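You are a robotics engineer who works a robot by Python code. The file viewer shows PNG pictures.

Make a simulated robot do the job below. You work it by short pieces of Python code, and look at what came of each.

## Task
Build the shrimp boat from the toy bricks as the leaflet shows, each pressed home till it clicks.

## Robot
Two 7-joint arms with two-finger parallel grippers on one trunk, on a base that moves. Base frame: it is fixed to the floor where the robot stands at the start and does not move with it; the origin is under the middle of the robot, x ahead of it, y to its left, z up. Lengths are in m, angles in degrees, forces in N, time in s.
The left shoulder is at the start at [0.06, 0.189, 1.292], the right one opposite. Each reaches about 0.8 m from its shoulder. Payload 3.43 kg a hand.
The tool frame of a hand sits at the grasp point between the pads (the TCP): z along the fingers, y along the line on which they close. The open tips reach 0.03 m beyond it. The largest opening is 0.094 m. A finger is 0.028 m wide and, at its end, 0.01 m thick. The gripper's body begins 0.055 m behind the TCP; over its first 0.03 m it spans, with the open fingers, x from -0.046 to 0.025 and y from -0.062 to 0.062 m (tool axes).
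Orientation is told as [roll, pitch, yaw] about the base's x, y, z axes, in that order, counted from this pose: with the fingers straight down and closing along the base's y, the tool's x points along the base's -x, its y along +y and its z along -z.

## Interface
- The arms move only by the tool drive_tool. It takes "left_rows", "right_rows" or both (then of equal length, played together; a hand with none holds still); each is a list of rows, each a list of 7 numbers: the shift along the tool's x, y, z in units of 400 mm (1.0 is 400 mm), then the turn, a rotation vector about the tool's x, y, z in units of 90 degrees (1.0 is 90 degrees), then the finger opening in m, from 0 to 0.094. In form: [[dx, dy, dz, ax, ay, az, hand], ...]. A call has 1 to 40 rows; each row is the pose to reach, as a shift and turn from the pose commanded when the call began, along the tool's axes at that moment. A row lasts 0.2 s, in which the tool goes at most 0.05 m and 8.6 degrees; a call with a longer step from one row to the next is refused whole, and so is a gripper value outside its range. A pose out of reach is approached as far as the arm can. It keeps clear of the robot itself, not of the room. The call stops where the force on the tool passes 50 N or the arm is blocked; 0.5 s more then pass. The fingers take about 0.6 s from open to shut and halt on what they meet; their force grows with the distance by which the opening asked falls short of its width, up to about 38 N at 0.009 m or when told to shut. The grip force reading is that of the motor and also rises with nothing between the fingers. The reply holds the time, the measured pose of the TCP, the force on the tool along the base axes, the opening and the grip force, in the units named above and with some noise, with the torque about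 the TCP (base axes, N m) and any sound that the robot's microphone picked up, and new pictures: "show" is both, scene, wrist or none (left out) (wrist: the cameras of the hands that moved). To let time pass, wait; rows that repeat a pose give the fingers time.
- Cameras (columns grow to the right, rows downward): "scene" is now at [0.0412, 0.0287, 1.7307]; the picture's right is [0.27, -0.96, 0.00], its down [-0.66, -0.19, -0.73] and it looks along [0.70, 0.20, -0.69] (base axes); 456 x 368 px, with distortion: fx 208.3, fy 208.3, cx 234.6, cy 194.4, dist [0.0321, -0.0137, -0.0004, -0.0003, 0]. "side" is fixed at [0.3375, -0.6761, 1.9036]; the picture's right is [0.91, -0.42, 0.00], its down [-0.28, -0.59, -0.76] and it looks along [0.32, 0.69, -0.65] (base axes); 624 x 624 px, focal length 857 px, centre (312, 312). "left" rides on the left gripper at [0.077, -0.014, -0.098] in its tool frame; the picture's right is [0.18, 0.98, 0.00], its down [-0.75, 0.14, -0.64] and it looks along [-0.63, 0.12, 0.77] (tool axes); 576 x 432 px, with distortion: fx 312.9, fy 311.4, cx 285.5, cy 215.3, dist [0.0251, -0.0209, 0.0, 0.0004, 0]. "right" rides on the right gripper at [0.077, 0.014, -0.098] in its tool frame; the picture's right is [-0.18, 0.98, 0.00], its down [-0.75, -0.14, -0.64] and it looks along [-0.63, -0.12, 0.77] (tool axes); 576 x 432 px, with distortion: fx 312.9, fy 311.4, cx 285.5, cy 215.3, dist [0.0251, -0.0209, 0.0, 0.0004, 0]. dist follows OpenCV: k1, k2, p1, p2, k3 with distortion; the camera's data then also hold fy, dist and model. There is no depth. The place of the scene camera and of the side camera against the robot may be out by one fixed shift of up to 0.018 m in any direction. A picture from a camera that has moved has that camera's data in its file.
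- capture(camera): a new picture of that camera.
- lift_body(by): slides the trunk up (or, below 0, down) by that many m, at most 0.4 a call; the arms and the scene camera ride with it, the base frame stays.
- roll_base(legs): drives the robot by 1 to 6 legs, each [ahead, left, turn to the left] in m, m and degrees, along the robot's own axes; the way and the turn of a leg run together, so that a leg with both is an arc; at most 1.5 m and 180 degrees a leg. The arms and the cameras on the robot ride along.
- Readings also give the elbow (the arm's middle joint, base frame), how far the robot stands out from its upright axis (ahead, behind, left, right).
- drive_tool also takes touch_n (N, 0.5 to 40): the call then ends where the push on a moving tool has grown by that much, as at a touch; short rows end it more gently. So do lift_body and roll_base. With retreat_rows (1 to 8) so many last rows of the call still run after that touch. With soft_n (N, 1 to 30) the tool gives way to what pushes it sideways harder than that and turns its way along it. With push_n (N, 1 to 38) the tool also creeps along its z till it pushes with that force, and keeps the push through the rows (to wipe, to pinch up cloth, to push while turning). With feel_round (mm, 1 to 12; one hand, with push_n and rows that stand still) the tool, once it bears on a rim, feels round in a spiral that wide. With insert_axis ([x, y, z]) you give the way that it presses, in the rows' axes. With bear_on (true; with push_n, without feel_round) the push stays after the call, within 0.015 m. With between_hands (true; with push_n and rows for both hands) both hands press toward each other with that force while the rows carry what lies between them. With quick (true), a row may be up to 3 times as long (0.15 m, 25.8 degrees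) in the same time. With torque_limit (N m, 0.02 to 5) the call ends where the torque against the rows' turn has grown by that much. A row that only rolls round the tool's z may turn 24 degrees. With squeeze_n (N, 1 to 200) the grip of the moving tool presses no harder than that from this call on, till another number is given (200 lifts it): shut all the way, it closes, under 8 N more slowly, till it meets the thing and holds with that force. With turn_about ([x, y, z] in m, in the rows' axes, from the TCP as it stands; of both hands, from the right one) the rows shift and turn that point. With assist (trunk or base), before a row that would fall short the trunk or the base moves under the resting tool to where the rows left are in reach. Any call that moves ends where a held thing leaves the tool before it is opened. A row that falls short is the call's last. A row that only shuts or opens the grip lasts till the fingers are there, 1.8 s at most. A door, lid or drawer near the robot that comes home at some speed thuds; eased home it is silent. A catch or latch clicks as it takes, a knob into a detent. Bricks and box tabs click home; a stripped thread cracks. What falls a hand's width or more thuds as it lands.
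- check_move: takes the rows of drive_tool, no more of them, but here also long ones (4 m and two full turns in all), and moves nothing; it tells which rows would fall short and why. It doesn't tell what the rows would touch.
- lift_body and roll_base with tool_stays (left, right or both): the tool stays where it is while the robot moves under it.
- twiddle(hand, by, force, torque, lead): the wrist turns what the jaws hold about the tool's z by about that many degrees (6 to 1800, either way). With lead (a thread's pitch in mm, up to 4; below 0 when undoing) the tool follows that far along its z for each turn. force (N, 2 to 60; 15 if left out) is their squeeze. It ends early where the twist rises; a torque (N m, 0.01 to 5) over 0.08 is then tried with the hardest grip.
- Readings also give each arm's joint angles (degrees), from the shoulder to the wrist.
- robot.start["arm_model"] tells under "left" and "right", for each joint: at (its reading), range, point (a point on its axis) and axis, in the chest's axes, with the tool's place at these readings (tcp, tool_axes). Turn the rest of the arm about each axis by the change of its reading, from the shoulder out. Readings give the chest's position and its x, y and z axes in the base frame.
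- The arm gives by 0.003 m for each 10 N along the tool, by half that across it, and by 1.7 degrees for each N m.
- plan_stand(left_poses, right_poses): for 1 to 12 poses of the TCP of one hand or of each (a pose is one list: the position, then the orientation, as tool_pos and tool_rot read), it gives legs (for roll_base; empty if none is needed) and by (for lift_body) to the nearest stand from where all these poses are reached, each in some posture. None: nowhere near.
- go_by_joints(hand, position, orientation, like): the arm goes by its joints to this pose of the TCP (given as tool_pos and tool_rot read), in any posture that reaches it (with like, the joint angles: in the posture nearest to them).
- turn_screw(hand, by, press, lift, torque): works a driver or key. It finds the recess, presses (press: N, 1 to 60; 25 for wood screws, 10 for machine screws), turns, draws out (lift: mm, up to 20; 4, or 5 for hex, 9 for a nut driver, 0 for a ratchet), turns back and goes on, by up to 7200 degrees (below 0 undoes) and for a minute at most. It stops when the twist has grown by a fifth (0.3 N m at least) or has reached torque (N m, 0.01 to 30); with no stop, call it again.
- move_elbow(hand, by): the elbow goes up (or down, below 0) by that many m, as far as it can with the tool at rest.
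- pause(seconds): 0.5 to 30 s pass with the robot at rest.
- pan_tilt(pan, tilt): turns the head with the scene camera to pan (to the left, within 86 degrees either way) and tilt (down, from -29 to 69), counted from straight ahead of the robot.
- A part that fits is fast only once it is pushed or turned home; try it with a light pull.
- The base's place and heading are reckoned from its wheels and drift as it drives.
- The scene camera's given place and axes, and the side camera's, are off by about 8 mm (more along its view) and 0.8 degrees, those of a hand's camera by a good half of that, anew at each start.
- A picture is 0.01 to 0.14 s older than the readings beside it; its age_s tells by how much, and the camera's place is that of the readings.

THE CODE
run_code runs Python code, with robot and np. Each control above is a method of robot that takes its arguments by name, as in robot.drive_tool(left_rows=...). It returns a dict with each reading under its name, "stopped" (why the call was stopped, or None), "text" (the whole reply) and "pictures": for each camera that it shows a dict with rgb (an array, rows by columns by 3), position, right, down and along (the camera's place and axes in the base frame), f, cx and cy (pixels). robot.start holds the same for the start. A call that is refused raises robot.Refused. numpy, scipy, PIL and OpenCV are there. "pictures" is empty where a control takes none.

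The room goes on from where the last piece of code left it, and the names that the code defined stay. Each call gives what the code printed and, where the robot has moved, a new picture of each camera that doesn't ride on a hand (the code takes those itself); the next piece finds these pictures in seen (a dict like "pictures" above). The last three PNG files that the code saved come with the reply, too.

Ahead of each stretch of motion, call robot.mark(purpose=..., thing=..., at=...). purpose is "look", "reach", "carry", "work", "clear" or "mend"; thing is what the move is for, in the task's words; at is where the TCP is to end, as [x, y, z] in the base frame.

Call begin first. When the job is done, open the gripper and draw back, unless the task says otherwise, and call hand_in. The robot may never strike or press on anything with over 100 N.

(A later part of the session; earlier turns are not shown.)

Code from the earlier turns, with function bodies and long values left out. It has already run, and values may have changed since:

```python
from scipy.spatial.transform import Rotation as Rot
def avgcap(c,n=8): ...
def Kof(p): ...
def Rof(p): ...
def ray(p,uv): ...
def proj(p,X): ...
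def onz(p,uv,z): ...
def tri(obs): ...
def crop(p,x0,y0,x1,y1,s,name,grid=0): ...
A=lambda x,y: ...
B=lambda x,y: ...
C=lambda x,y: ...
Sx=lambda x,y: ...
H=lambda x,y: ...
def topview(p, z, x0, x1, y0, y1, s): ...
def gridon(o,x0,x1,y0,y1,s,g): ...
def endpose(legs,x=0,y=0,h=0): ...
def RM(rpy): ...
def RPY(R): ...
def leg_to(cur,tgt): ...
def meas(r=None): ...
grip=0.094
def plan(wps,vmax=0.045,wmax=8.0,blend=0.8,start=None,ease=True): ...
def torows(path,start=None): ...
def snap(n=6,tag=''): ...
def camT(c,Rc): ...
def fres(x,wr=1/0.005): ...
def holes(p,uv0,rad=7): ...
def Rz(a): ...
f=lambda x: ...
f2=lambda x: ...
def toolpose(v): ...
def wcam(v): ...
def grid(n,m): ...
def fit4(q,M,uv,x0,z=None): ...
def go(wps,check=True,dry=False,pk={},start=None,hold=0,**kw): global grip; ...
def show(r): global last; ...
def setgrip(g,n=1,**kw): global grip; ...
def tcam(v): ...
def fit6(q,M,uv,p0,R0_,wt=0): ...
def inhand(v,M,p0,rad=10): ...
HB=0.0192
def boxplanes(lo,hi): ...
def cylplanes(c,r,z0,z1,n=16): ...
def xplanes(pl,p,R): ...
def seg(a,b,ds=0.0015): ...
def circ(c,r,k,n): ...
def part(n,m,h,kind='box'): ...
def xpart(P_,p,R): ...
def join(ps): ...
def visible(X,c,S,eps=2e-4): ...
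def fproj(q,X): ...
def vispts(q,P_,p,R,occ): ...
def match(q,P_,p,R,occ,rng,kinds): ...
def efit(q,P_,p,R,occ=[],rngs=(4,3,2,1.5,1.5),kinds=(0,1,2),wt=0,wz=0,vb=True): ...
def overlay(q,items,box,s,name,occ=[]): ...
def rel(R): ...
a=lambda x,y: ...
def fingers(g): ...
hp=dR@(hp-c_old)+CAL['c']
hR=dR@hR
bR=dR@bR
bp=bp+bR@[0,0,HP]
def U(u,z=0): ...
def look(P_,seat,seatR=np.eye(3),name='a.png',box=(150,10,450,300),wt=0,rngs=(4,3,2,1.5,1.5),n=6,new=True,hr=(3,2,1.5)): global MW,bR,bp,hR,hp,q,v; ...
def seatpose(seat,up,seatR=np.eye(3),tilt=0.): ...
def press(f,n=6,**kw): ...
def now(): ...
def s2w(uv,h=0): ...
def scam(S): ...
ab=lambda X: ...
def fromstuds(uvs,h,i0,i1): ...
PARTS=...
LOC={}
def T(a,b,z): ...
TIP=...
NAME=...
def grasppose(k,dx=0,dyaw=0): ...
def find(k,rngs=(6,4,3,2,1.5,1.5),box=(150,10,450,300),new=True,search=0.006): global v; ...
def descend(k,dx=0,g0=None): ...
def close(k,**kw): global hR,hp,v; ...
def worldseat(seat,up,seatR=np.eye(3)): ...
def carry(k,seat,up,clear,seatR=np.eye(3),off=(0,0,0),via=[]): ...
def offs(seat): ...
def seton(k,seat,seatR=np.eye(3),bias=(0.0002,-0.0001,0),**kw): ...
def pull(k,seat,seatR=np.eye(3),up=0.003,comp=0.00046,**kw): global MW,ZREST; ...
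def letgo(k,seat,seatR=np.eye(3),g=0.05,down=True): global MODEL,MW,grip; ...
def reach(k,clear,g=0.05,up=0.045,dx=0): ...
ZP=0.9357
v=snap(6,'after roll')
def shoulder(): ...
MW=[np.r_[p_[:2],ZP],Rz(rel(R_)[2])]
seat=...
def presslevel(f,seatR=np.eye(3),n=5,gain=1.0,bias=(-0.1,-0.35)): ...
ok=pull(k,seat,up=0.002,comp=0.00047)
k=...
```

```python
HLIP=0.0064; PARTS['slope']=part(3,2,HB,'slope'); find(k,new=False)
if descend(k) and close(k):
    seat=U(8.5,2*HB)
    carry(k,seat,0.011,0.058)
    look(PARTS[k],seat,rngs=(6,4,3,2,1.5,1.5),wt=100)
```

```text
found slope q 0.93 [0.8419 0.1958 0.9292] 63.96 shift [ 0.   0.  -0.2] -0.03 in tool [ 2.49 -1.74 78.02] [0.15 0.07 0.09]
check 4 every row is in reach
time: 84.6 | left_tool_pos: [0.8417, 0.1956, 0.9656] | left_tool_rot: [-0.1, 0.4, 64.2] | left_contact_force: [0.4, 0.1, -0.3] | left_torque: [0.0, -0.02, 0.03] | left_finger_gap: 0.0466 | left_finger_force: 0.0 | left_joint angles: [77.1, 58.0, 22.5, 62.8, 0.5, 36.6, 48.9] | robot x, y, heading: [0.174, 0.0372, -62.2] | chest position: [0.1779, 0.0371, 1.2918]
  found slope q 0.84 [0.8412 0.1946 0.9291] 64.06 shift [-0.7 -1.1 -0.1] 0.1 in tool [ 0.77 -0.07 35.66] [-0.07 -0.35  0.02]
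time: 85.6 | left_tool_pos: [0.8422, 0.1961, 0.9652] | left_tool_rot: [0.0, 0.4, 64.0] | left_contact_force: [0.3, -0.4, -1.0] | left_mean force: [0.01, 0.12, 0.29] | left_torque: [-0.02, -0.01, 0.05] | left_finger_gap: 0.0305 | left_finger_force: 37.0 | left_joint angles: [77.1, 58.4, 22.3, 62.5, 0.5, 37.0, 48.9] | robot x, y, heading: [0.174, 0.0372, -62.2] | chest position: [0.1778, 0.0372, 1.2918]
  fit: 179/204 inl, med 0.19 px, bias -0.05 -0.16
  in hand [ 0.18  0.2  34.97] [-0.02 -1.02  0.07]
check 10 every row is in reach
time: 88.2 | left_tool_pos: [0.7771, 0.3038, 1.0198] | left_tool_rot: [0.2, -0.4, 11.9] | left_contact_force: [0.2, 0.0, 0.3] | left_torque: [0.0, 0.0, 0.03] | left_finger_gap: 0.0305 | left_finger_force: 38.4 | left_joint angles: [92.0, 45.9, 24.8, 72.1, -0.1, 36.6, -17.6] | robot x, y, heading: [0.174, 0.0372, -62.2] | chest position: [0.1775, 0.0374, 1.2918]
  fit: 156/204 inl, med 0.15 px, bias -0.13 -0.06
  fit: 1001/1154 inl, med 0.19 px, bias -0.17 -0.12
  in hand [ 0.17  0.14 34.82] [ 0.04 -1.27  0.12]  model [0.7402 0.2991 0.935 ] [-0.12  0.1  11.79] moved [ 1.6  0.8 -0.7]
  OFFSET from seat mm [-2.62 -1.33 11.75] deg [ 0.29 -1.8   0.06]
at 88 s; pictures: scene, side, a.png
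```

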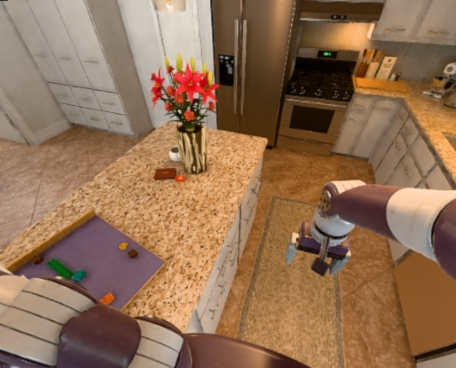

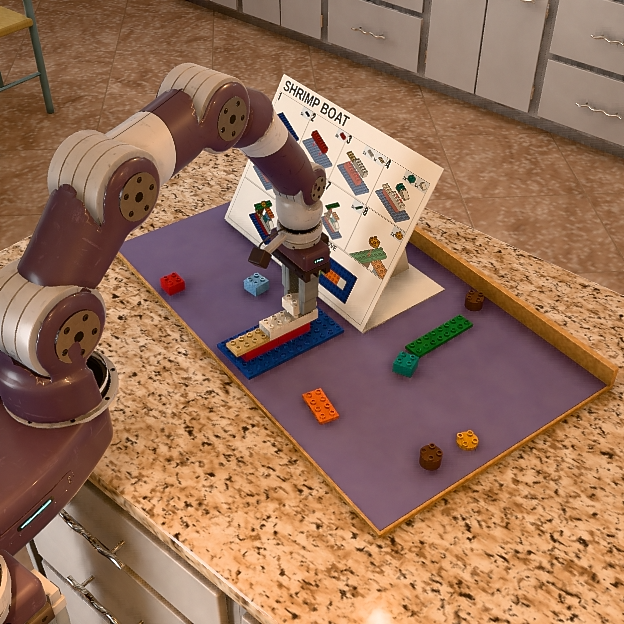

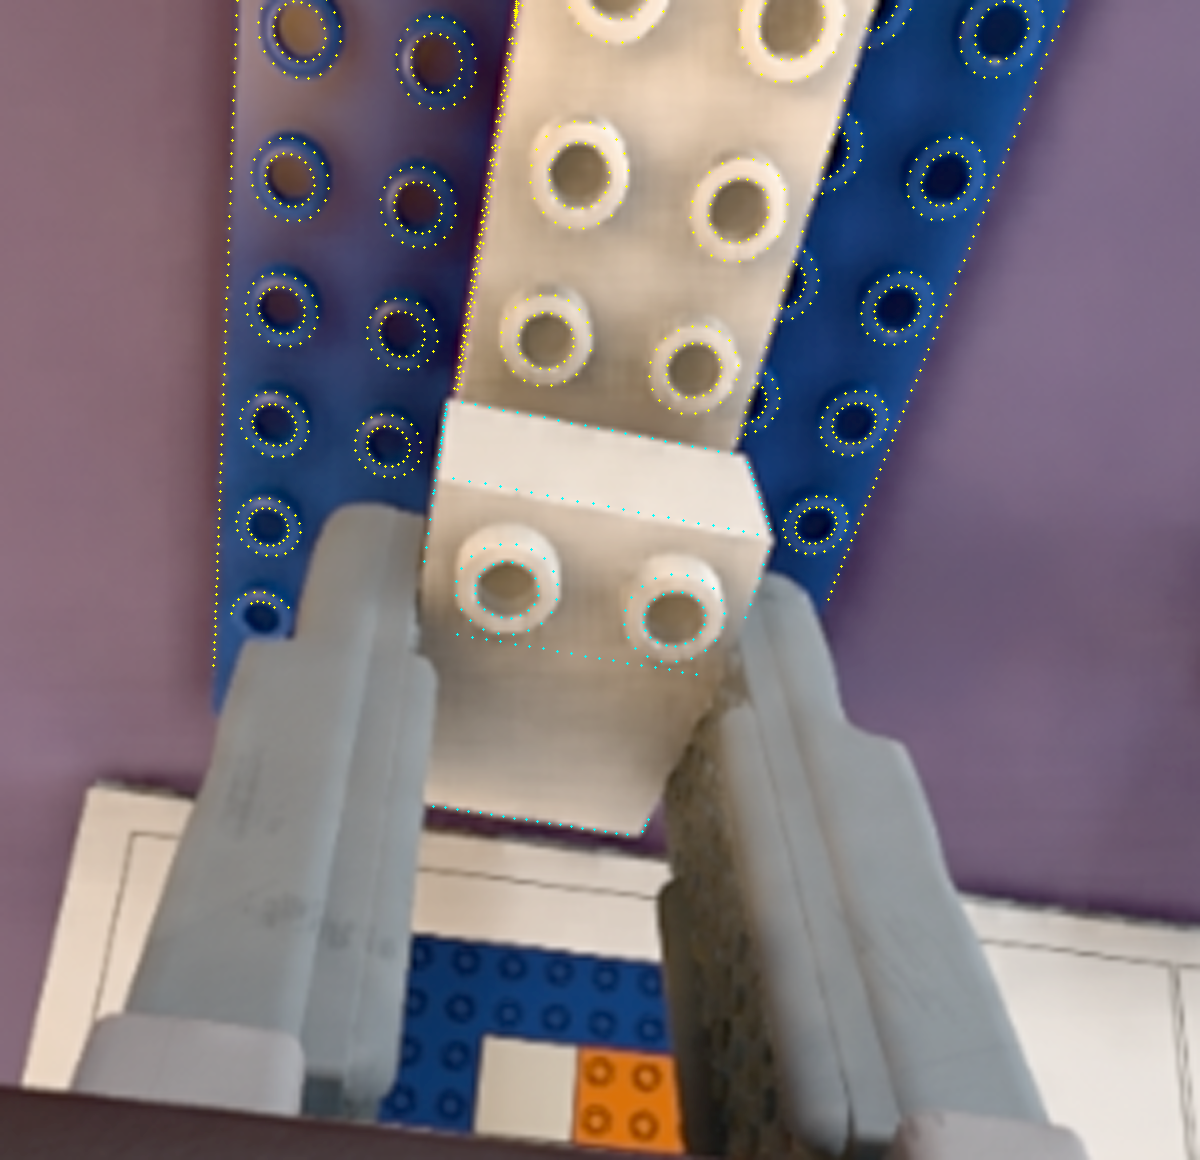

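```python
def seatpose(seat,up,seatR=np.eye(3),tilt=(0,0)):
    """tool pose (world) that puts the held part 'up' above its seat, by the last look; tilt: turn about the model's x, y"""
    tp,tR=toolpose(v)
    e=Rot.from_matrix(seatR@hR.T@bR).as_rotvec(); e[:2]=np.radians(tilt)
    dR=bR@Rot.from_rotvec(e).as_matrix()@bR.T
    dp=bp+bR@(seat+[0,0,up])-dR@hp
    return tp+tR@dp,tR@dR
def seton(k,seat,seatR=np.eye(3),bias=(0.0003,0,0),tilt=(0,0),**kw):
    s=seat+bias; p1,R1=seatpose(s,0.0058,seatR,tilt); p2,_=seatpose(s,-0.002,seatR,tilt)
    robot.mark(purpose='work',thing=NAME[k]+' (press home)',at=seatpose(seat,0,seatR)[0].tolist())
    r=go([(p1,R1,0,0.002),(p2,R1,0,0.002)],touch_n=4,pk=dict(blend=0.2,ease=False))
    look(PARTS[k],seat,seatR,**kw); o=offs(seat)
    return abs(o[0]-.25)<0.7 and abs(o[1])<0.7 and o[2]<4.0
if seton(k,seat,tilt=(-0.3,1.4),wt=100):
    r=press(30,6); look(PARTS[k],seat,wt=100)
```

```text
check 8 every row is in reach
time: 90.1 | left_tool_pos: [0.7804, 0.3073, 1.0131] | left_tool_rot: [-0.2, 1.6, 11.9] | left_contact_force: [-0.6, -0.1, -0.1] | left_torque: [0.0, 0.03, -0.03] | left_finger_gap: 0.0305 | left_finger_force: 37.9 | left_joint angles: [91.9, 49.3, 23.3, 69.0, -0.4, 39.7, -17.4] | robot x, y, heading: [0.174, 0.0372, -62.2] | chest position: [0.1773, 0.0376, 1.2918] | stopped in row 7 (left hand): the force on the tool changed by as much as was asked; the commanded pose now lies on the row's line, as far along as the tool got
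  fit: 158/204 inl, med 0.18 px, bias -0.13 -0.04
  fit: 999/1130 inl, med 0.17 px, bias -0.17 -0.12
  in hand [ 0.18  0.09 34.82] [ 0.15 -1.26  0.07]  model [0.7407 0.2997 0.9355] [-0.14  0.15 11.7 ] moved [0.4 0.6 0.4]
  OFFSET from seat mm [ 0.34 -0.01  3.72] deg [-0.24  0.01  0.18]
time: 91.4 | left_tool_pos: [0.7812, 0.3065, 1.0099] | left_tool_rot: [0.0, 0.6, 11.9] | left_contact_force: [-2.3, -0.2, 28.8] | left_mean force: [-2.03, -0.68, 19.39] | left_torque: [0.05, -0.02, -0.03] | left_finger_gap: 0.0305 | left_finger_force: 38.1 | left_joint angles: [91.9, 50.2, 23.5, 68.4, -0.2, 38.5, -17.5] | robot x, y, heading: [0.174, 0.0372, -62.2] | chest position: [0.1716, 0.0371, 1.2921] | heard: click
  fit: 161/204 inl, med 0.24 px, bias -0.17 -0.01
  fit: 986/1111 inl, med 0.17 px, bias -0.15 -0.12
  in hand [ 0.12  0.08 34.88] [ 0.27 -1.34 -0.03]  model [0.7419 0.2993 0.9358] [-0.09  0.22 11.69] moved [ 1.2 -0.4  0.3]
  OFFSET from seat mm [ 0.42 -0.02  0.22] deg [-0.17 -1.11  0.22]
at 91 s; pictures: scene, side, a.png
```

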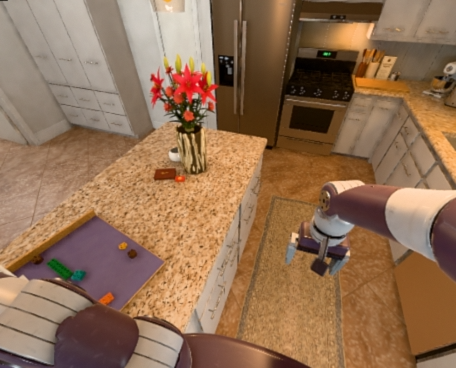

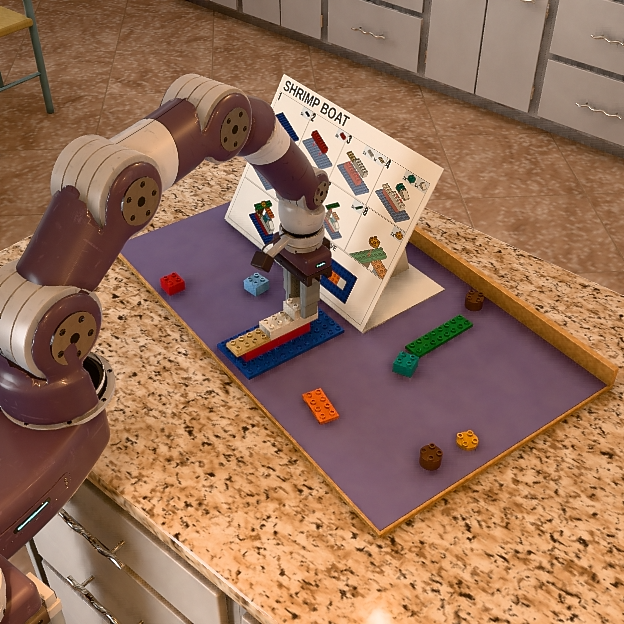

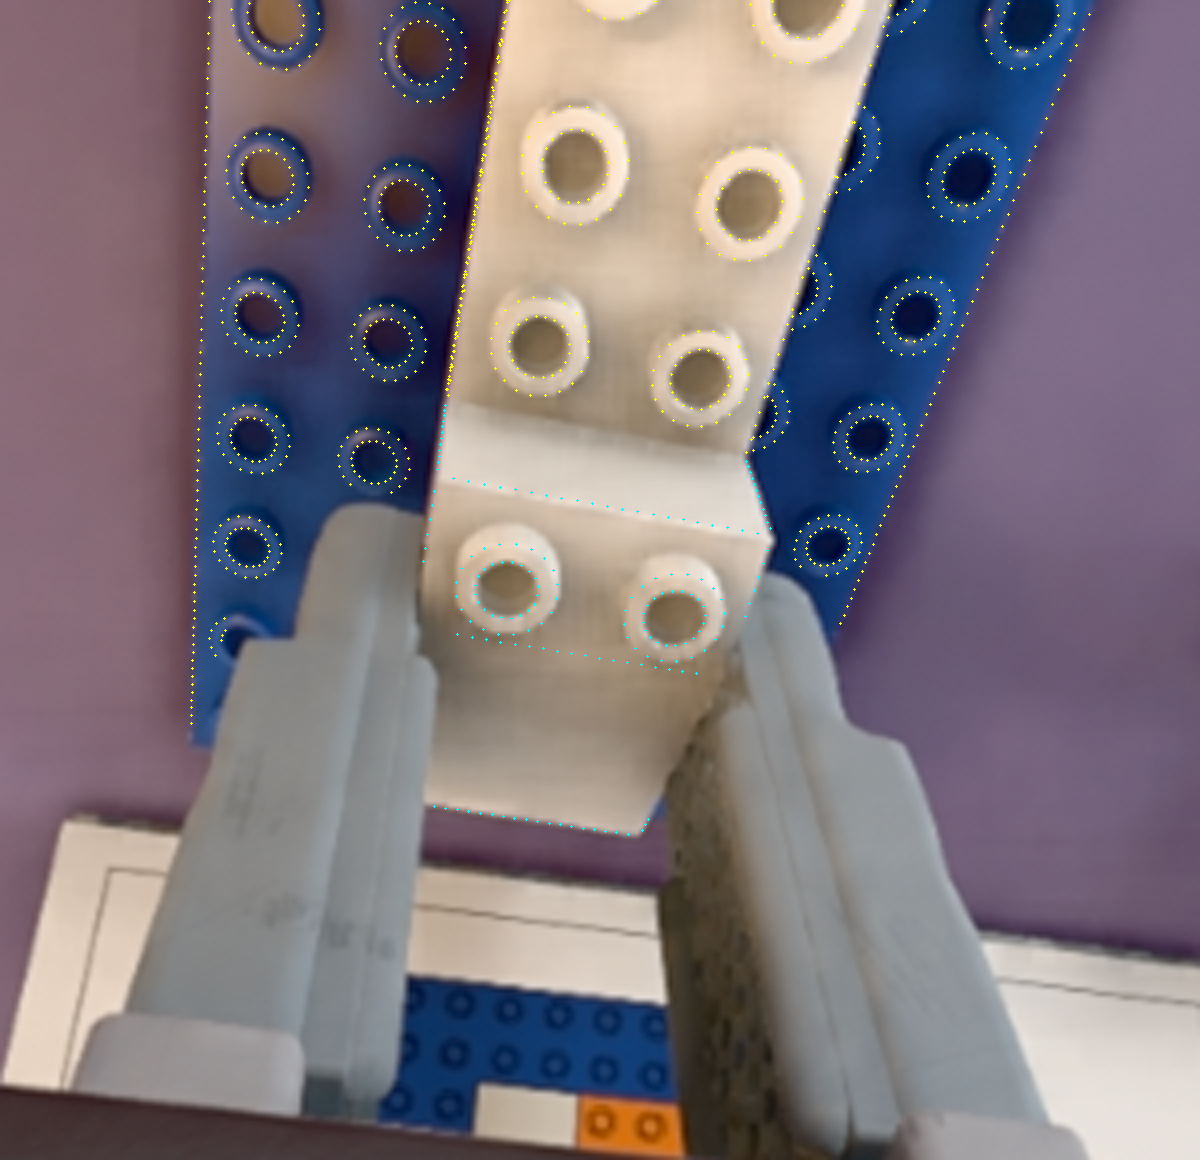

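```python
MW[0][2]=ZP; M_=[MW[0].copy(),MW[1].copy()]
ok=pull(k,seat,up=0.002,comp=0.00048,wt=100); print(ok)
if offs(seat)[2]<0.7:
    letgo(k,seat,down=MW[0][2]-ZP>0.0003); MW[0]=(MW[0]+M_[0])/2
    k='teal'; reach(k,0.078,g=0.046)
```

```text
time: 93.2 | left_tool_pos: [0.7813, 0.3069, 1.0108] | left_tool_rot: [-0.2, 1.2, 12.0] | left_contact_force: [0.1, 0.5, -2.0] | left_torque: [-0.01, -0.01, -0.02] | left_finger_gap: 0.0305 | left_finger_force: 38.1 | left_joint angles: [92.0, 49.2, 23.7, 69.2, -0.1, 39.0, -17.7] | robot x, y, heading: [0.174, 0.0372, -62.2] | chest position: [0.1763, 0.0386, 1.2905]
  fit: 159/204 inl, med 0.21 px, bias -0.11 -0.03
  fit: 993/1112 inl, med 0.16 px, bias -0.17 -0.14
  in hand [ 0.12  0.07 34.84] [ 0.29 -1.32 -0.05]  model [0.7399 0.299  0.9384] [-0.28  0.78 11.87] moved [ 0.   0.1 -0. ]
  OFFSET from seat mm [ 0.4  -0.01  0.26] deg [-0.29 -1.05  0.25]
  lifted 2.7 mm; gap 0.26
True
time: 94.3 | left_tool_pos: [0.781, 0.3062, 1.0086] | left_tool_rot: [-0.1, 1.1, 12.0] | left_contact_force: [-0.4, -0.1, 0.0] | left_torque: [0.01, 0.03, -0.01] | left_finger_gap: 0.0499 | left_finger_force: 0.1 | left_joint angles: [91.9, 49.5, 23.8, 69.2, -0.3, 38.5, -17.4] | robot x, y, heading: [0.174, 0.0372, -62.2] | chest position: [0.176, 0.0384, 1.2905]
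check 7 every row is in reach
time: 96.1 | left_tool_pos: [0.896, 0.1541, 1.0069] | left_tool_rot: [0.0, 0.0, 38.0] | left_contact_force: [-0.2, 0.4, 0.2] | left_torque: [-0.01, 0.01, 0.01] | left_finger_gap: 0.0468 | left_finger_force: 0.0 | left_joint angles: [71.1, 62.5, 15.2, 53.2, 0.0, 48.9, 29.2] | robot x, y, heading: [0.174, 0.0372, -62.2] | chest position: [0.1774, 0.0385, 1.2922]
  found teal q 0.93 [0.8947 0.154  0.9302] 38.33 shift [ 0.3 -0.5  0.6] 0.31 in tool [ 2.01  1.14 77.95] [-0.07  0.09 -0.36]
at 96 s; pictures: scene, side, a.png
```

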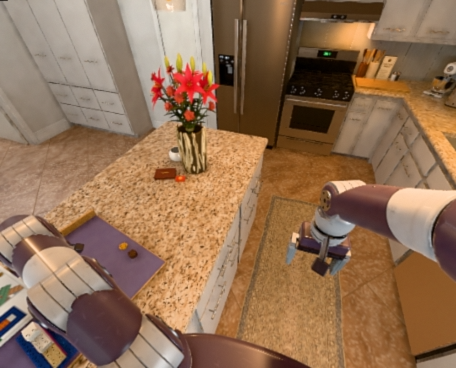

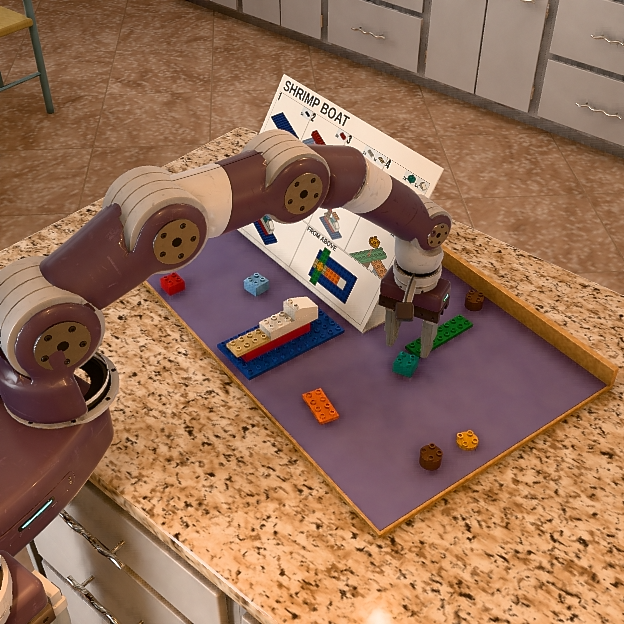

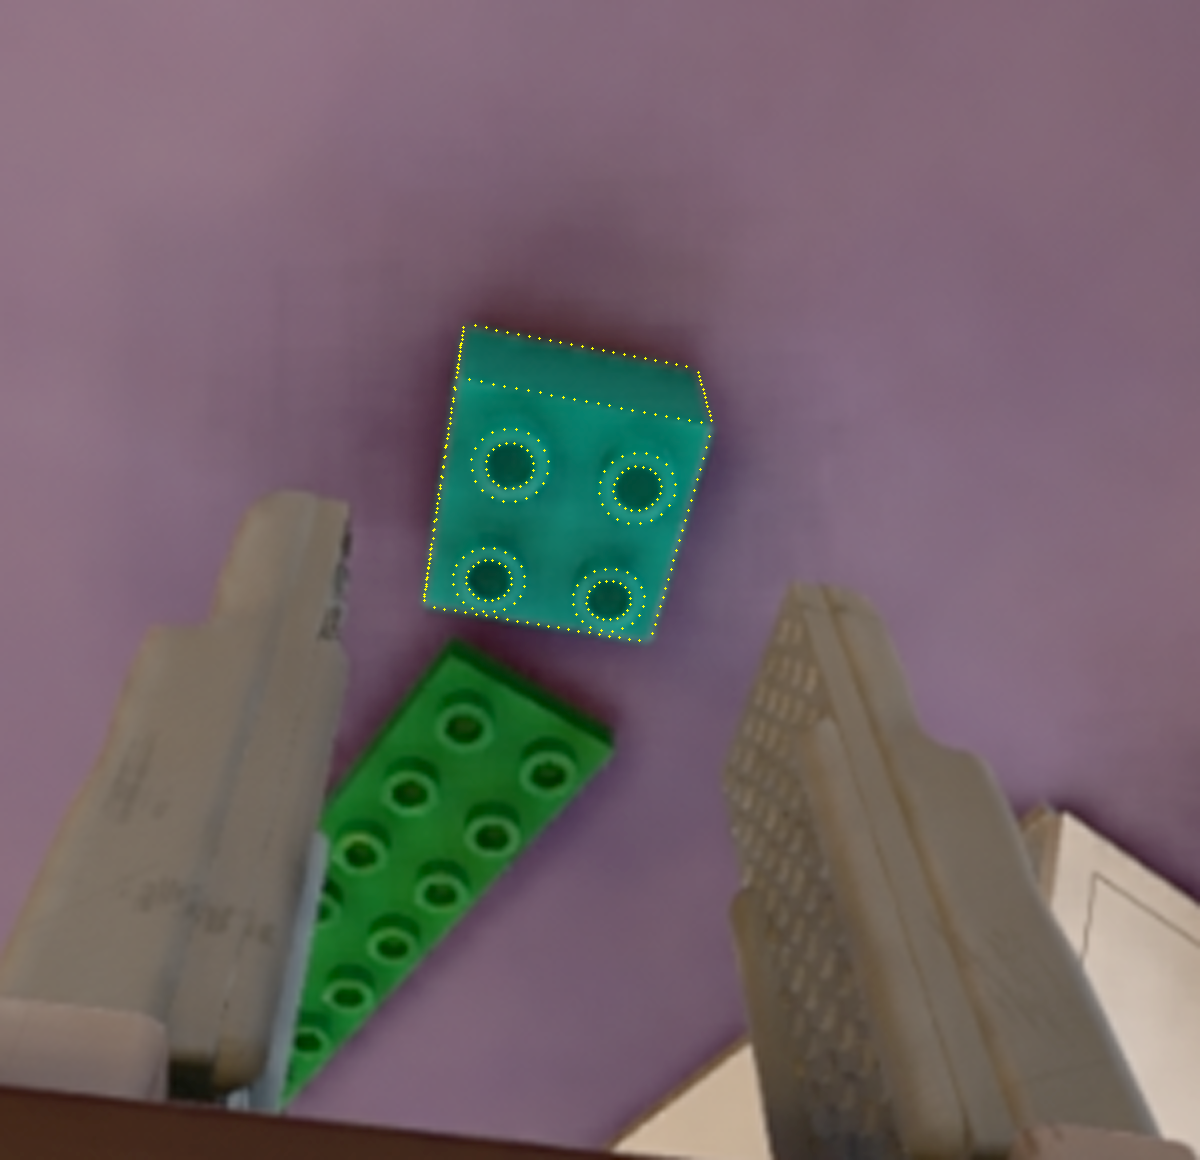

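```python
if descend(k) and close(k):
    seat=U(6,2*HB)
    carry(k,seat,0.012,0.076,off=(-0.005,0,0))
    look(PARTS[k],seat,rngs=(6,4,3,2,1.5,1.5),wt=200)
```

```text
check 4 every row is in reach
time: 97.9 | left_tool_pos: [0.893, 0.1522, 0.9683] | left_tool_rot: [-0.1, 0.2, 38.4] | left_contact_force: [0.3, 0.5, -0.4] | left_torque: [0.01, -0.05, 0.01] | left_finger_gap: 0.0468 | left_finger_force: 0.1 | left_joint angles: [71.1, 67.6, 15.7, 50.6, 0.2, 46.2, 29.4] | robot x, y, heading: [0.174, 0.0372, -62.2] | chest position: [0.1775, 0.0386, 1.2922]
  found teal q 0.88 [0.8934 0.1546 0.93  ] 38.35 shift [-1.3  0.6 -0.2] 0.02 in tool [-1.01 -0.32 38.73] [-0.01 -0.01  0.02]
at 98 s; pictures: scene, side, a.png
```

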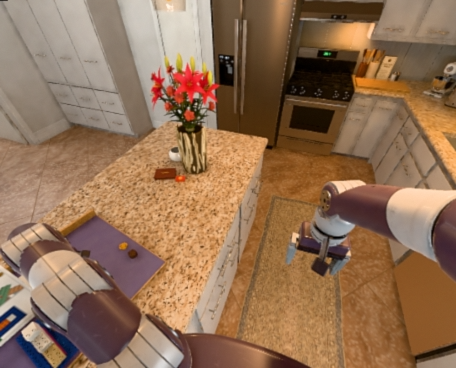

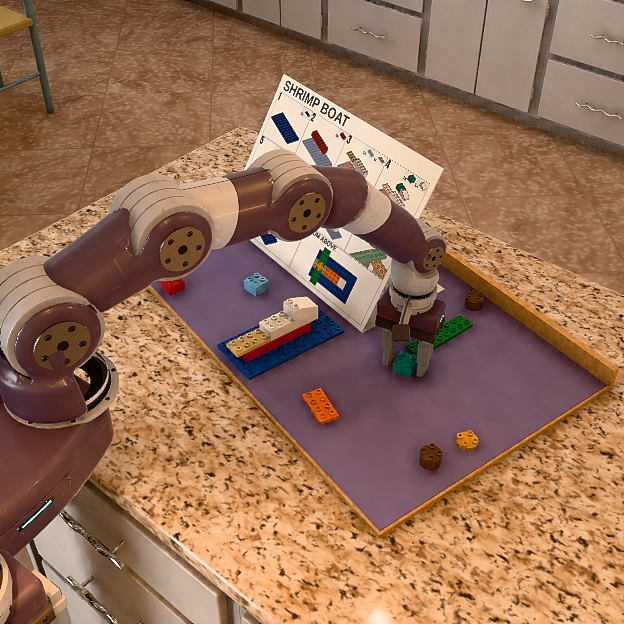

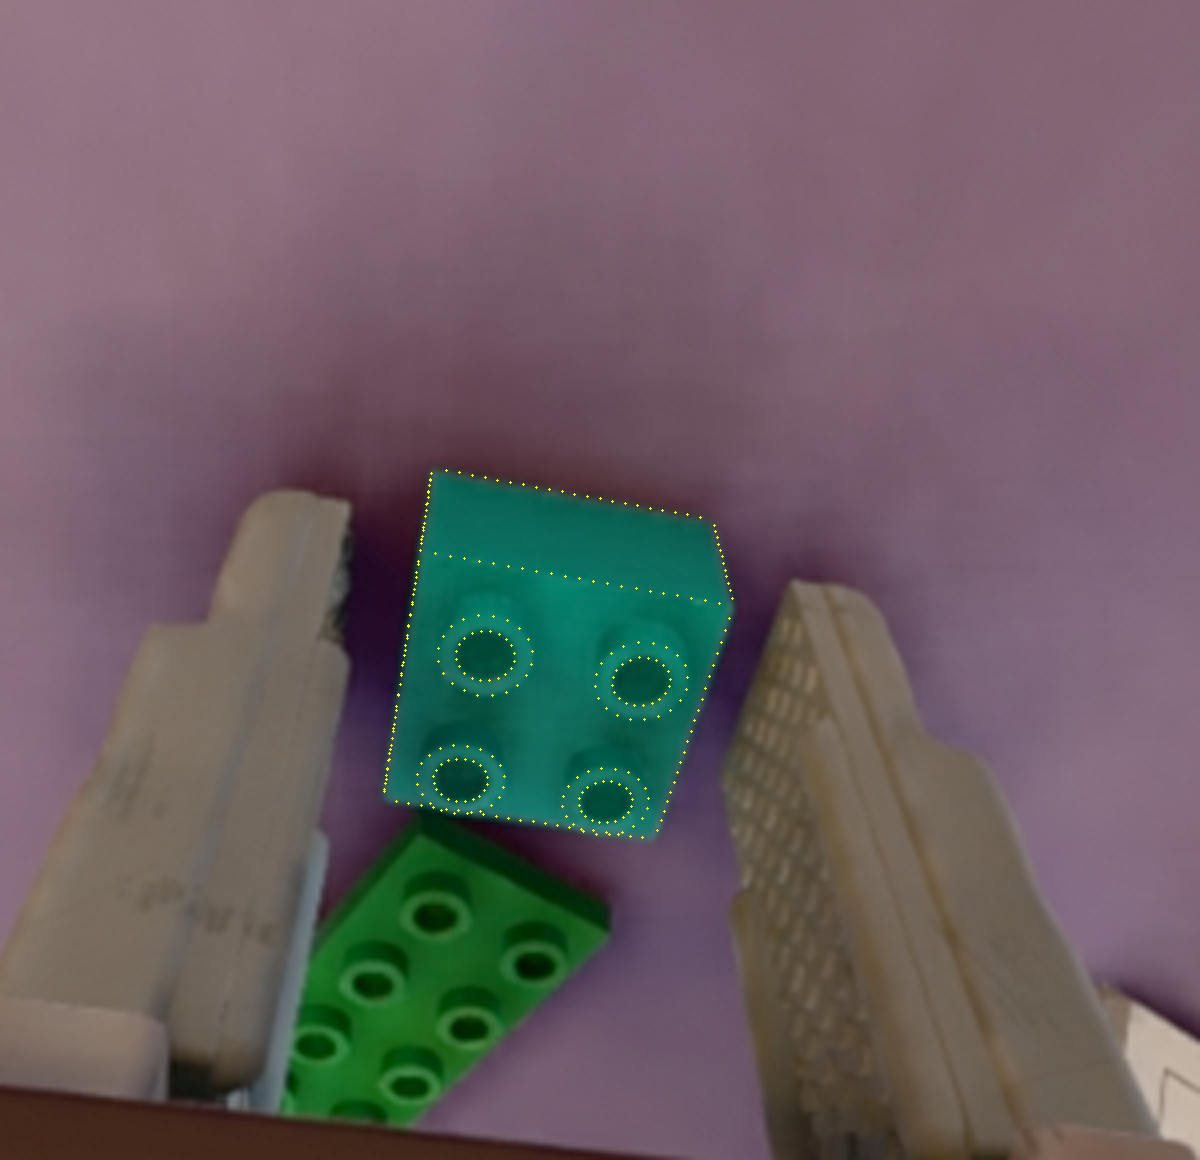

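```python
def descend(k,dx=0,g0=None):
    g,Rg=grasppose(k,dx)
    robot.mark(purpose='reach',thing=NAME[k],at=g.tolist())
    go([(g,Rg,g0 or grip,0.018)])
    qq=find(k,rngs=(4,3,2,2,1.5,1.5))
    g,Rg=grasppose(k,dx); tp,tR=toolpose(v); e=tR.T@(g-tp)
    return qq>0.6 and abs(e[0])<0.003 and abs(e[1])<0.003 and -0.0025<e[2]<0.0035
if close(k):
    seat=U(6,2*HB)
    carry(k,seat,0.012,0.076,off=(-0.005,0,0))
    look(PARTS[k],seat,rngs=(6,4,3,2,1.5,1.5),wt=200)
```

```text
time: 98.7 | left_tool_pos: [0.8934, 0.1524, 0.968] | left_tool_rot: [0.0, 0.2, 38.4] | left_contact_force: [-0.1, 0.3, 0.5] | left_mean force: [0.02, -0.27, 0.01] | left_torque: [0.0, -0.01, 0.02] | left_finger_gap: 0.0305 | left_finger_force: 37.8 | left_joint angles: [71.2, 67.8, 15.5, 50.4, 0.2, 46.4, 29.4] | robot x, y, heading: [0.174, 0.0372, -62.2] | chest position: [0.1775, 0.0386, 1.2922]
  fit: 202/238 inl, med 0.21 px, bias 0.10 -0.01
  in hand [-1.05  0.18 38.27] [ 0.03 -0.56  0.13]
check 10 every row is in reach
time: 101.7 | left_tool_pos: [0.7356, 0.2972, 1.0245] | left_tool_rot: [-0.5, 0.2, 12.1] | left_contact_force: [-0.1, -0.5, -0.3] | left_torque: [-0.01, 0.01, -0.01] | left_finger_gap: 0.0305 | left_finger_force: 37.7 | left_joint angles: [94.1, 38.3, 29.8, 80.7, 0.7, 31.6, -20.2] | robot x, y, heading: [0.174, 0.0372, -62.2] | chest position: [0.1769, 0.0396, 1.2912]
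  fit: 176/240 inl, med 0.25 px, bias 0.05 -0.06
  fit: 1301/1508 inl, med 0.18 px, bias -0.21 -0.06
  in hand [-1.33  0.3  38.72] [ 0.06 -0.53  0.07]  model [0.7408 0.2981 0.9365] [-0.06  0.11 11.84] moved [-0.1 -1.1  0.8]
  OFFSET from seat mm [-4.17 -0.22 11.3 ] deg [-0.42 -0.49  0.21]
at 102 s; pictures: scene, side, a.png
```

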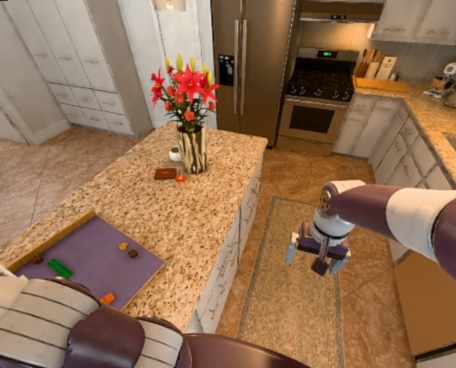

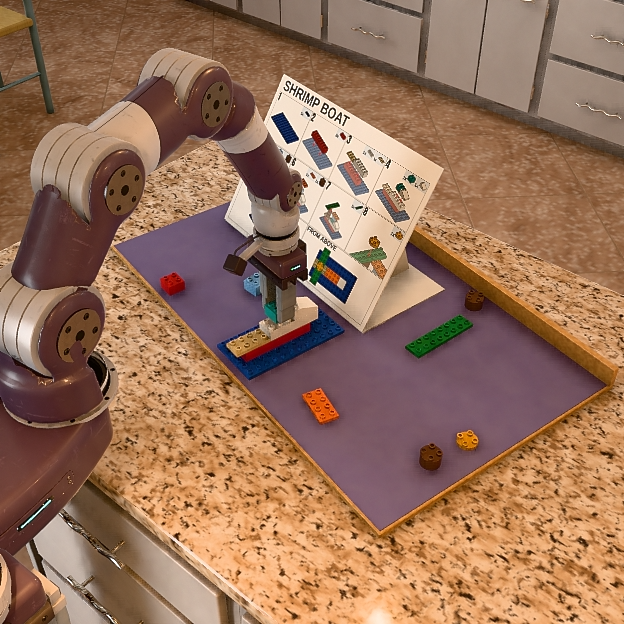

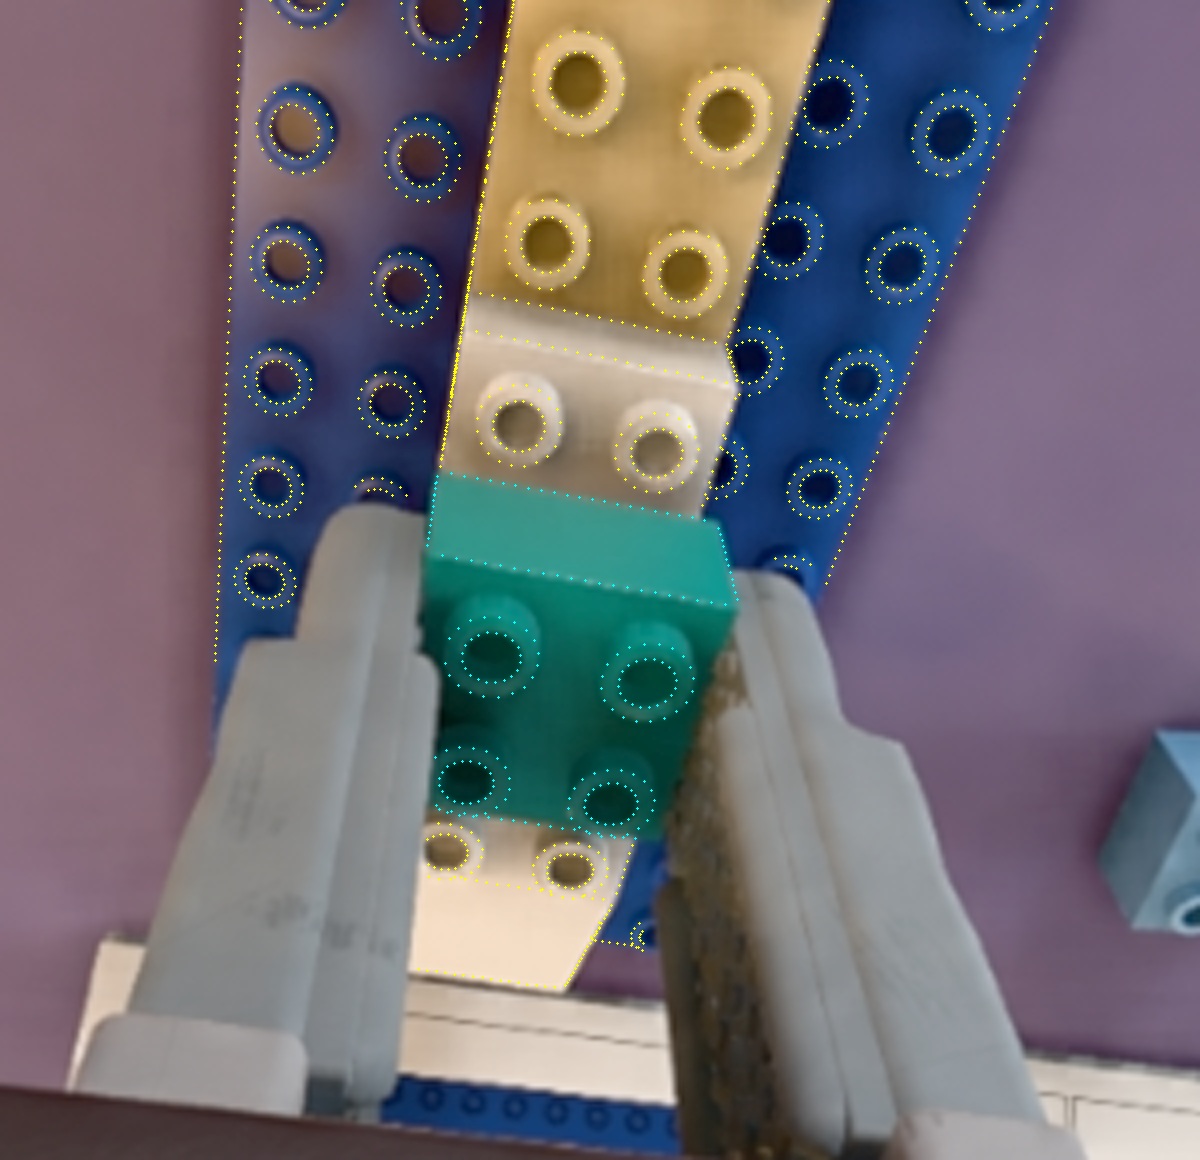

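```python
if seton(k,seat,tilt=(0.3,0.4),wt=200):
    r=press(26,6); look(PARTS[k],seat,wt=200)
```

```text
check 8 every row is in reach
time: 103.7 | left_tool_pos: [0.7407, 0.2968, 1.0161] | left_tool_rot: [-0.2, 0.4, 11.7] | left_contact_force: [-0.6, 0.3, 1.0] | left_torque: [0.03, -0.02, 0.03] | left_finger_gap: 0.0305 | left_finger_force: 37.7 | left_joint angles: [93.5, 40.3, 29.5, 79.0, -0.2, 31.7, -19.4] | robot x, y, heading: [0.174, 0.0372, -62.2] | chest position: [0.1768, 0.0395, 1.2912] | stopped in row 7 (left hand): the force on the tool changed by as much as was asked; the commanded pose now lies on the row's line, as far along as the tool got
  fit: 168/227 inl, med 0.27 px, bias 0.01 -0.00
  fit: 1193/1416 inl, med 0.20 px, bias -0.20 -0.10
  in hand [-1.47  0.3  38.87] [ 0.09 -0.55  0.11]  model [0.7407 0.2988 0.9363] [ 0.03  0.03 11.79] moved [-0.1  0.7 -0.1]
  OFFSET from seat mm [ 0.93 -1.08  3.02] deg [-0.08 -0.22 -0.34]
at 104 s; pictures: scene, side, a.png
```

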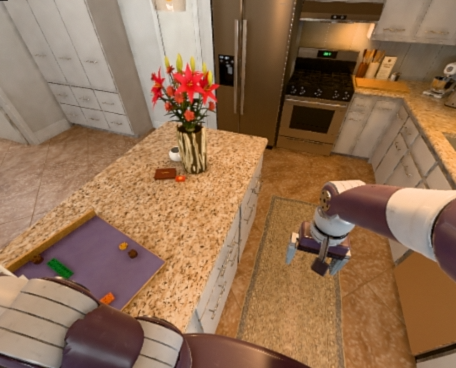

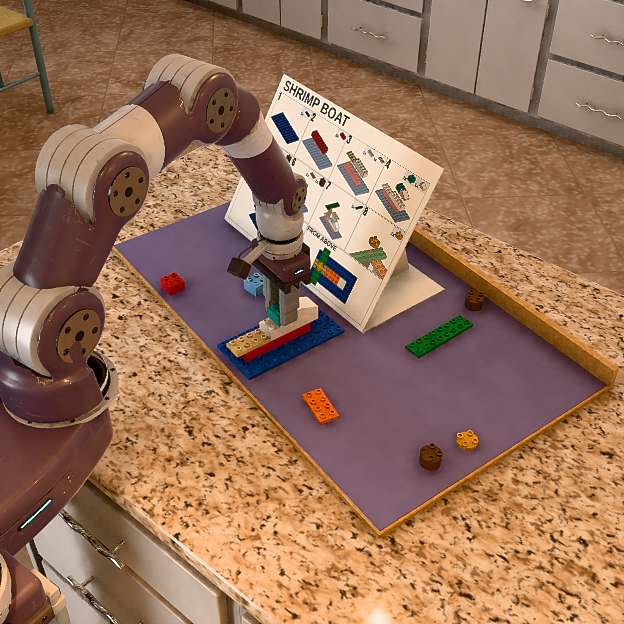

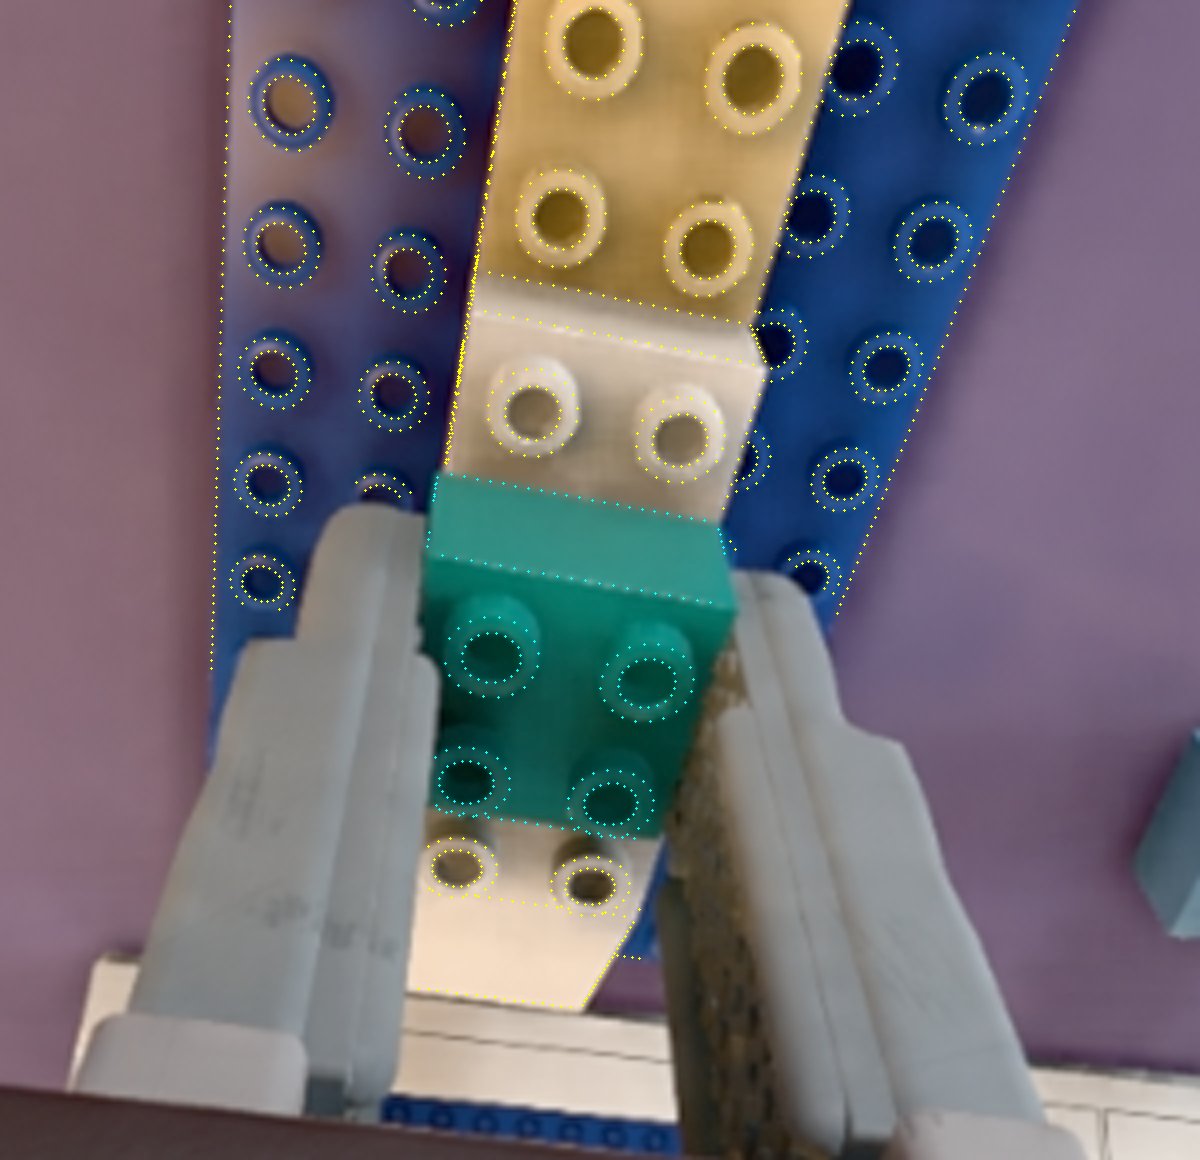

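```python
def nudge(dx,dy,dz=0.):
    d=bR@np.array([dx,dy,dz])*1e-3/0.4
    r=robot.drive_tool(left_rows=[[*map(float,d),0,0,0,grip]]); show(r)
nudge(-0.2,1.15,0.2); look(PARTS[k],seat,wt=200)
o=offs(seat)
if abs(o[1])<0.6:
    r=press(26,6); look(PARTS[k],seat,wt=200)
```

```text
time: 104.1 | left_tool_pos: [0.74, 0.2995, 1.0149] | left_tool_rot: [-0.2, 0.4, 11.7] | left_contact_force: [0.8, 0.0, 0.5] | left_torque: [0.01, -0.01, 0.0] | left_finger_gap: 0.0305 | left_finger_force: 37.8 | left_joint angles: [93.7, 40.4, 29.4, 78.8, -0.1, 31.8, -19.7] | robot x, y, heading: [0.174, 0.0372, -62.2] | chest position: [0.1769, 0.0396, 1.2912]
  fit: 163/225 inl, med 0.27 px, bias 0.00 0.01
  fit: 1225/1435 inl, med 0.20 px, bias -0.20 -0.07
  in hand [-1.51  0.33 38.94] [ 0.09 -0.59  0.16]  model [0.7407 0.2976 0.9357] [-0.1   0.07 11.83] moved [ 0.  -1.1 -0.6]
  OFFSET from seat mm [0.89 0.93 2.78] deg [-0.06 -0.28 -0.38]
at 104 s; pictures: scene, side, a.png
```

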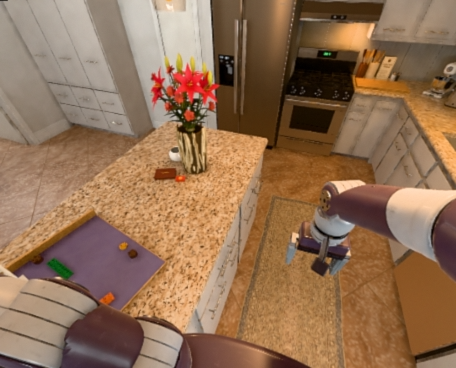

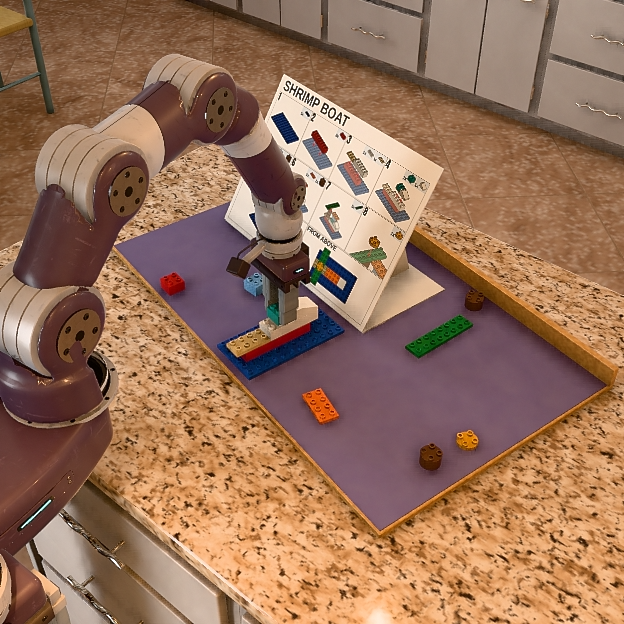

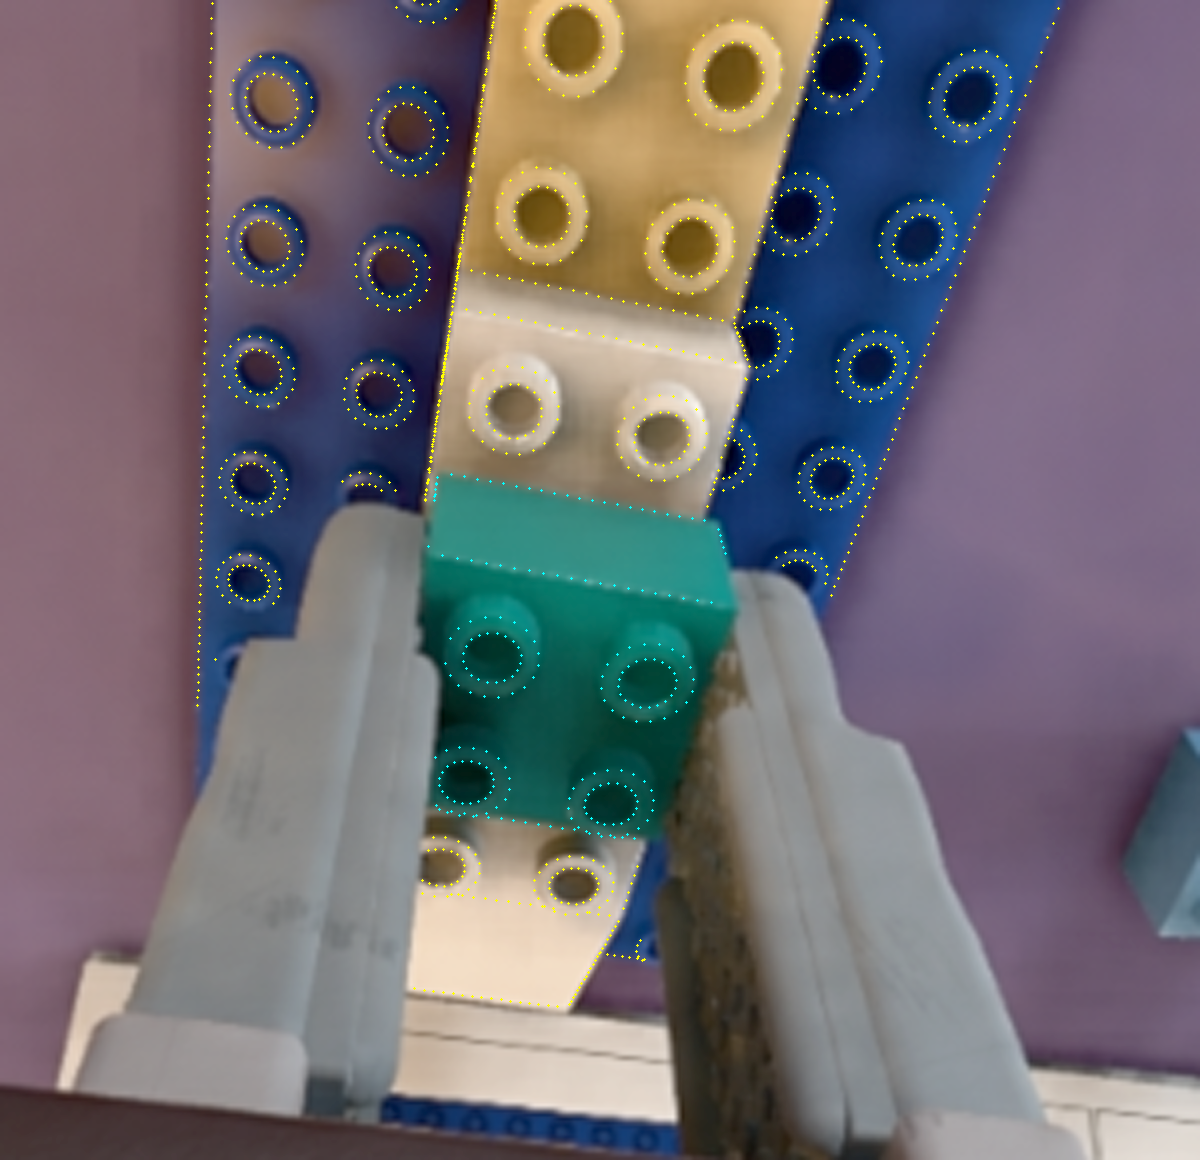

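```python
def press(f,n=6,d=(0,0),**kw):
    dd=bR@np.array([d[0],d[1],0])*1e-3/0.4
    r=robot.drive_tool(left_rows=[[float(dd[0]),float(dd[1]),0,0,0,0,grip]]*n,push_n=f,**kw); show(r); return r
look(PARTS[k],seat,wt=200); o=offs(seat)
r=press(26,6,d=(0,-(o[1]-0.2)*0.8)); look(PARTS[k],seat,wt=200)
```

```text
fit: 167/226 inl, med 0.25 px, bias -0.00 -0.02
  fit: 1224/1435 inl, med 0.20 px, bias -0.20 -0.08
  in hand [-1.51  0.32 38.9 ] [ 0.09 -0.63  0.16]  model [0.7407 0.2976 0.9357] [-0.1   0.07 11.83] moved [-0. -0. -0.]
  OFFSET from seat mm [0.88 0.92 2.82] deg [-0.06 -0.32 -0.38]
time: 105.7 | left_tool_pos: [0.7398, 0.2996, 1.0147] | left_tool_rot: [-0.5, 0.4, 11.4] | left_contact_force: [-2.1, -0.9, 25.4] | left_mean force: [-1.56, -0.49, 23.38] | left_torque: [-0.38, 0.21, -0.08] | left_finger_gap: 0.0305 | left_finger_force: 38.0 | left_joint angles: [93.8, 41.3, 29.1, 77.9, 0.4, 32.4, -20.3] | robot x, y, heading: [0.174, 0.0372, -62.2] | chest position: [0.1717, 0.037, 1.2918]
  fit: 172/226 inl, med 0.25 px, bias 0.02 -0.06
  fit: 1161/1397 inl, med 0.21 px, bias -0.21 -0.08
  in hand [-1.53  0.36 38.92] [ 0.08 -0.65  0.03]  model [0.7399 0.2993 0.9368] [-0.09  0.25 11.83] moved [-0.8  1.7  1. ]
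  OFFSET from seat mm [0.76 0.91 2.67] deg [-0.37 -0.42 -0.37]
at 106 s; pictures: scene, side, a.png
```

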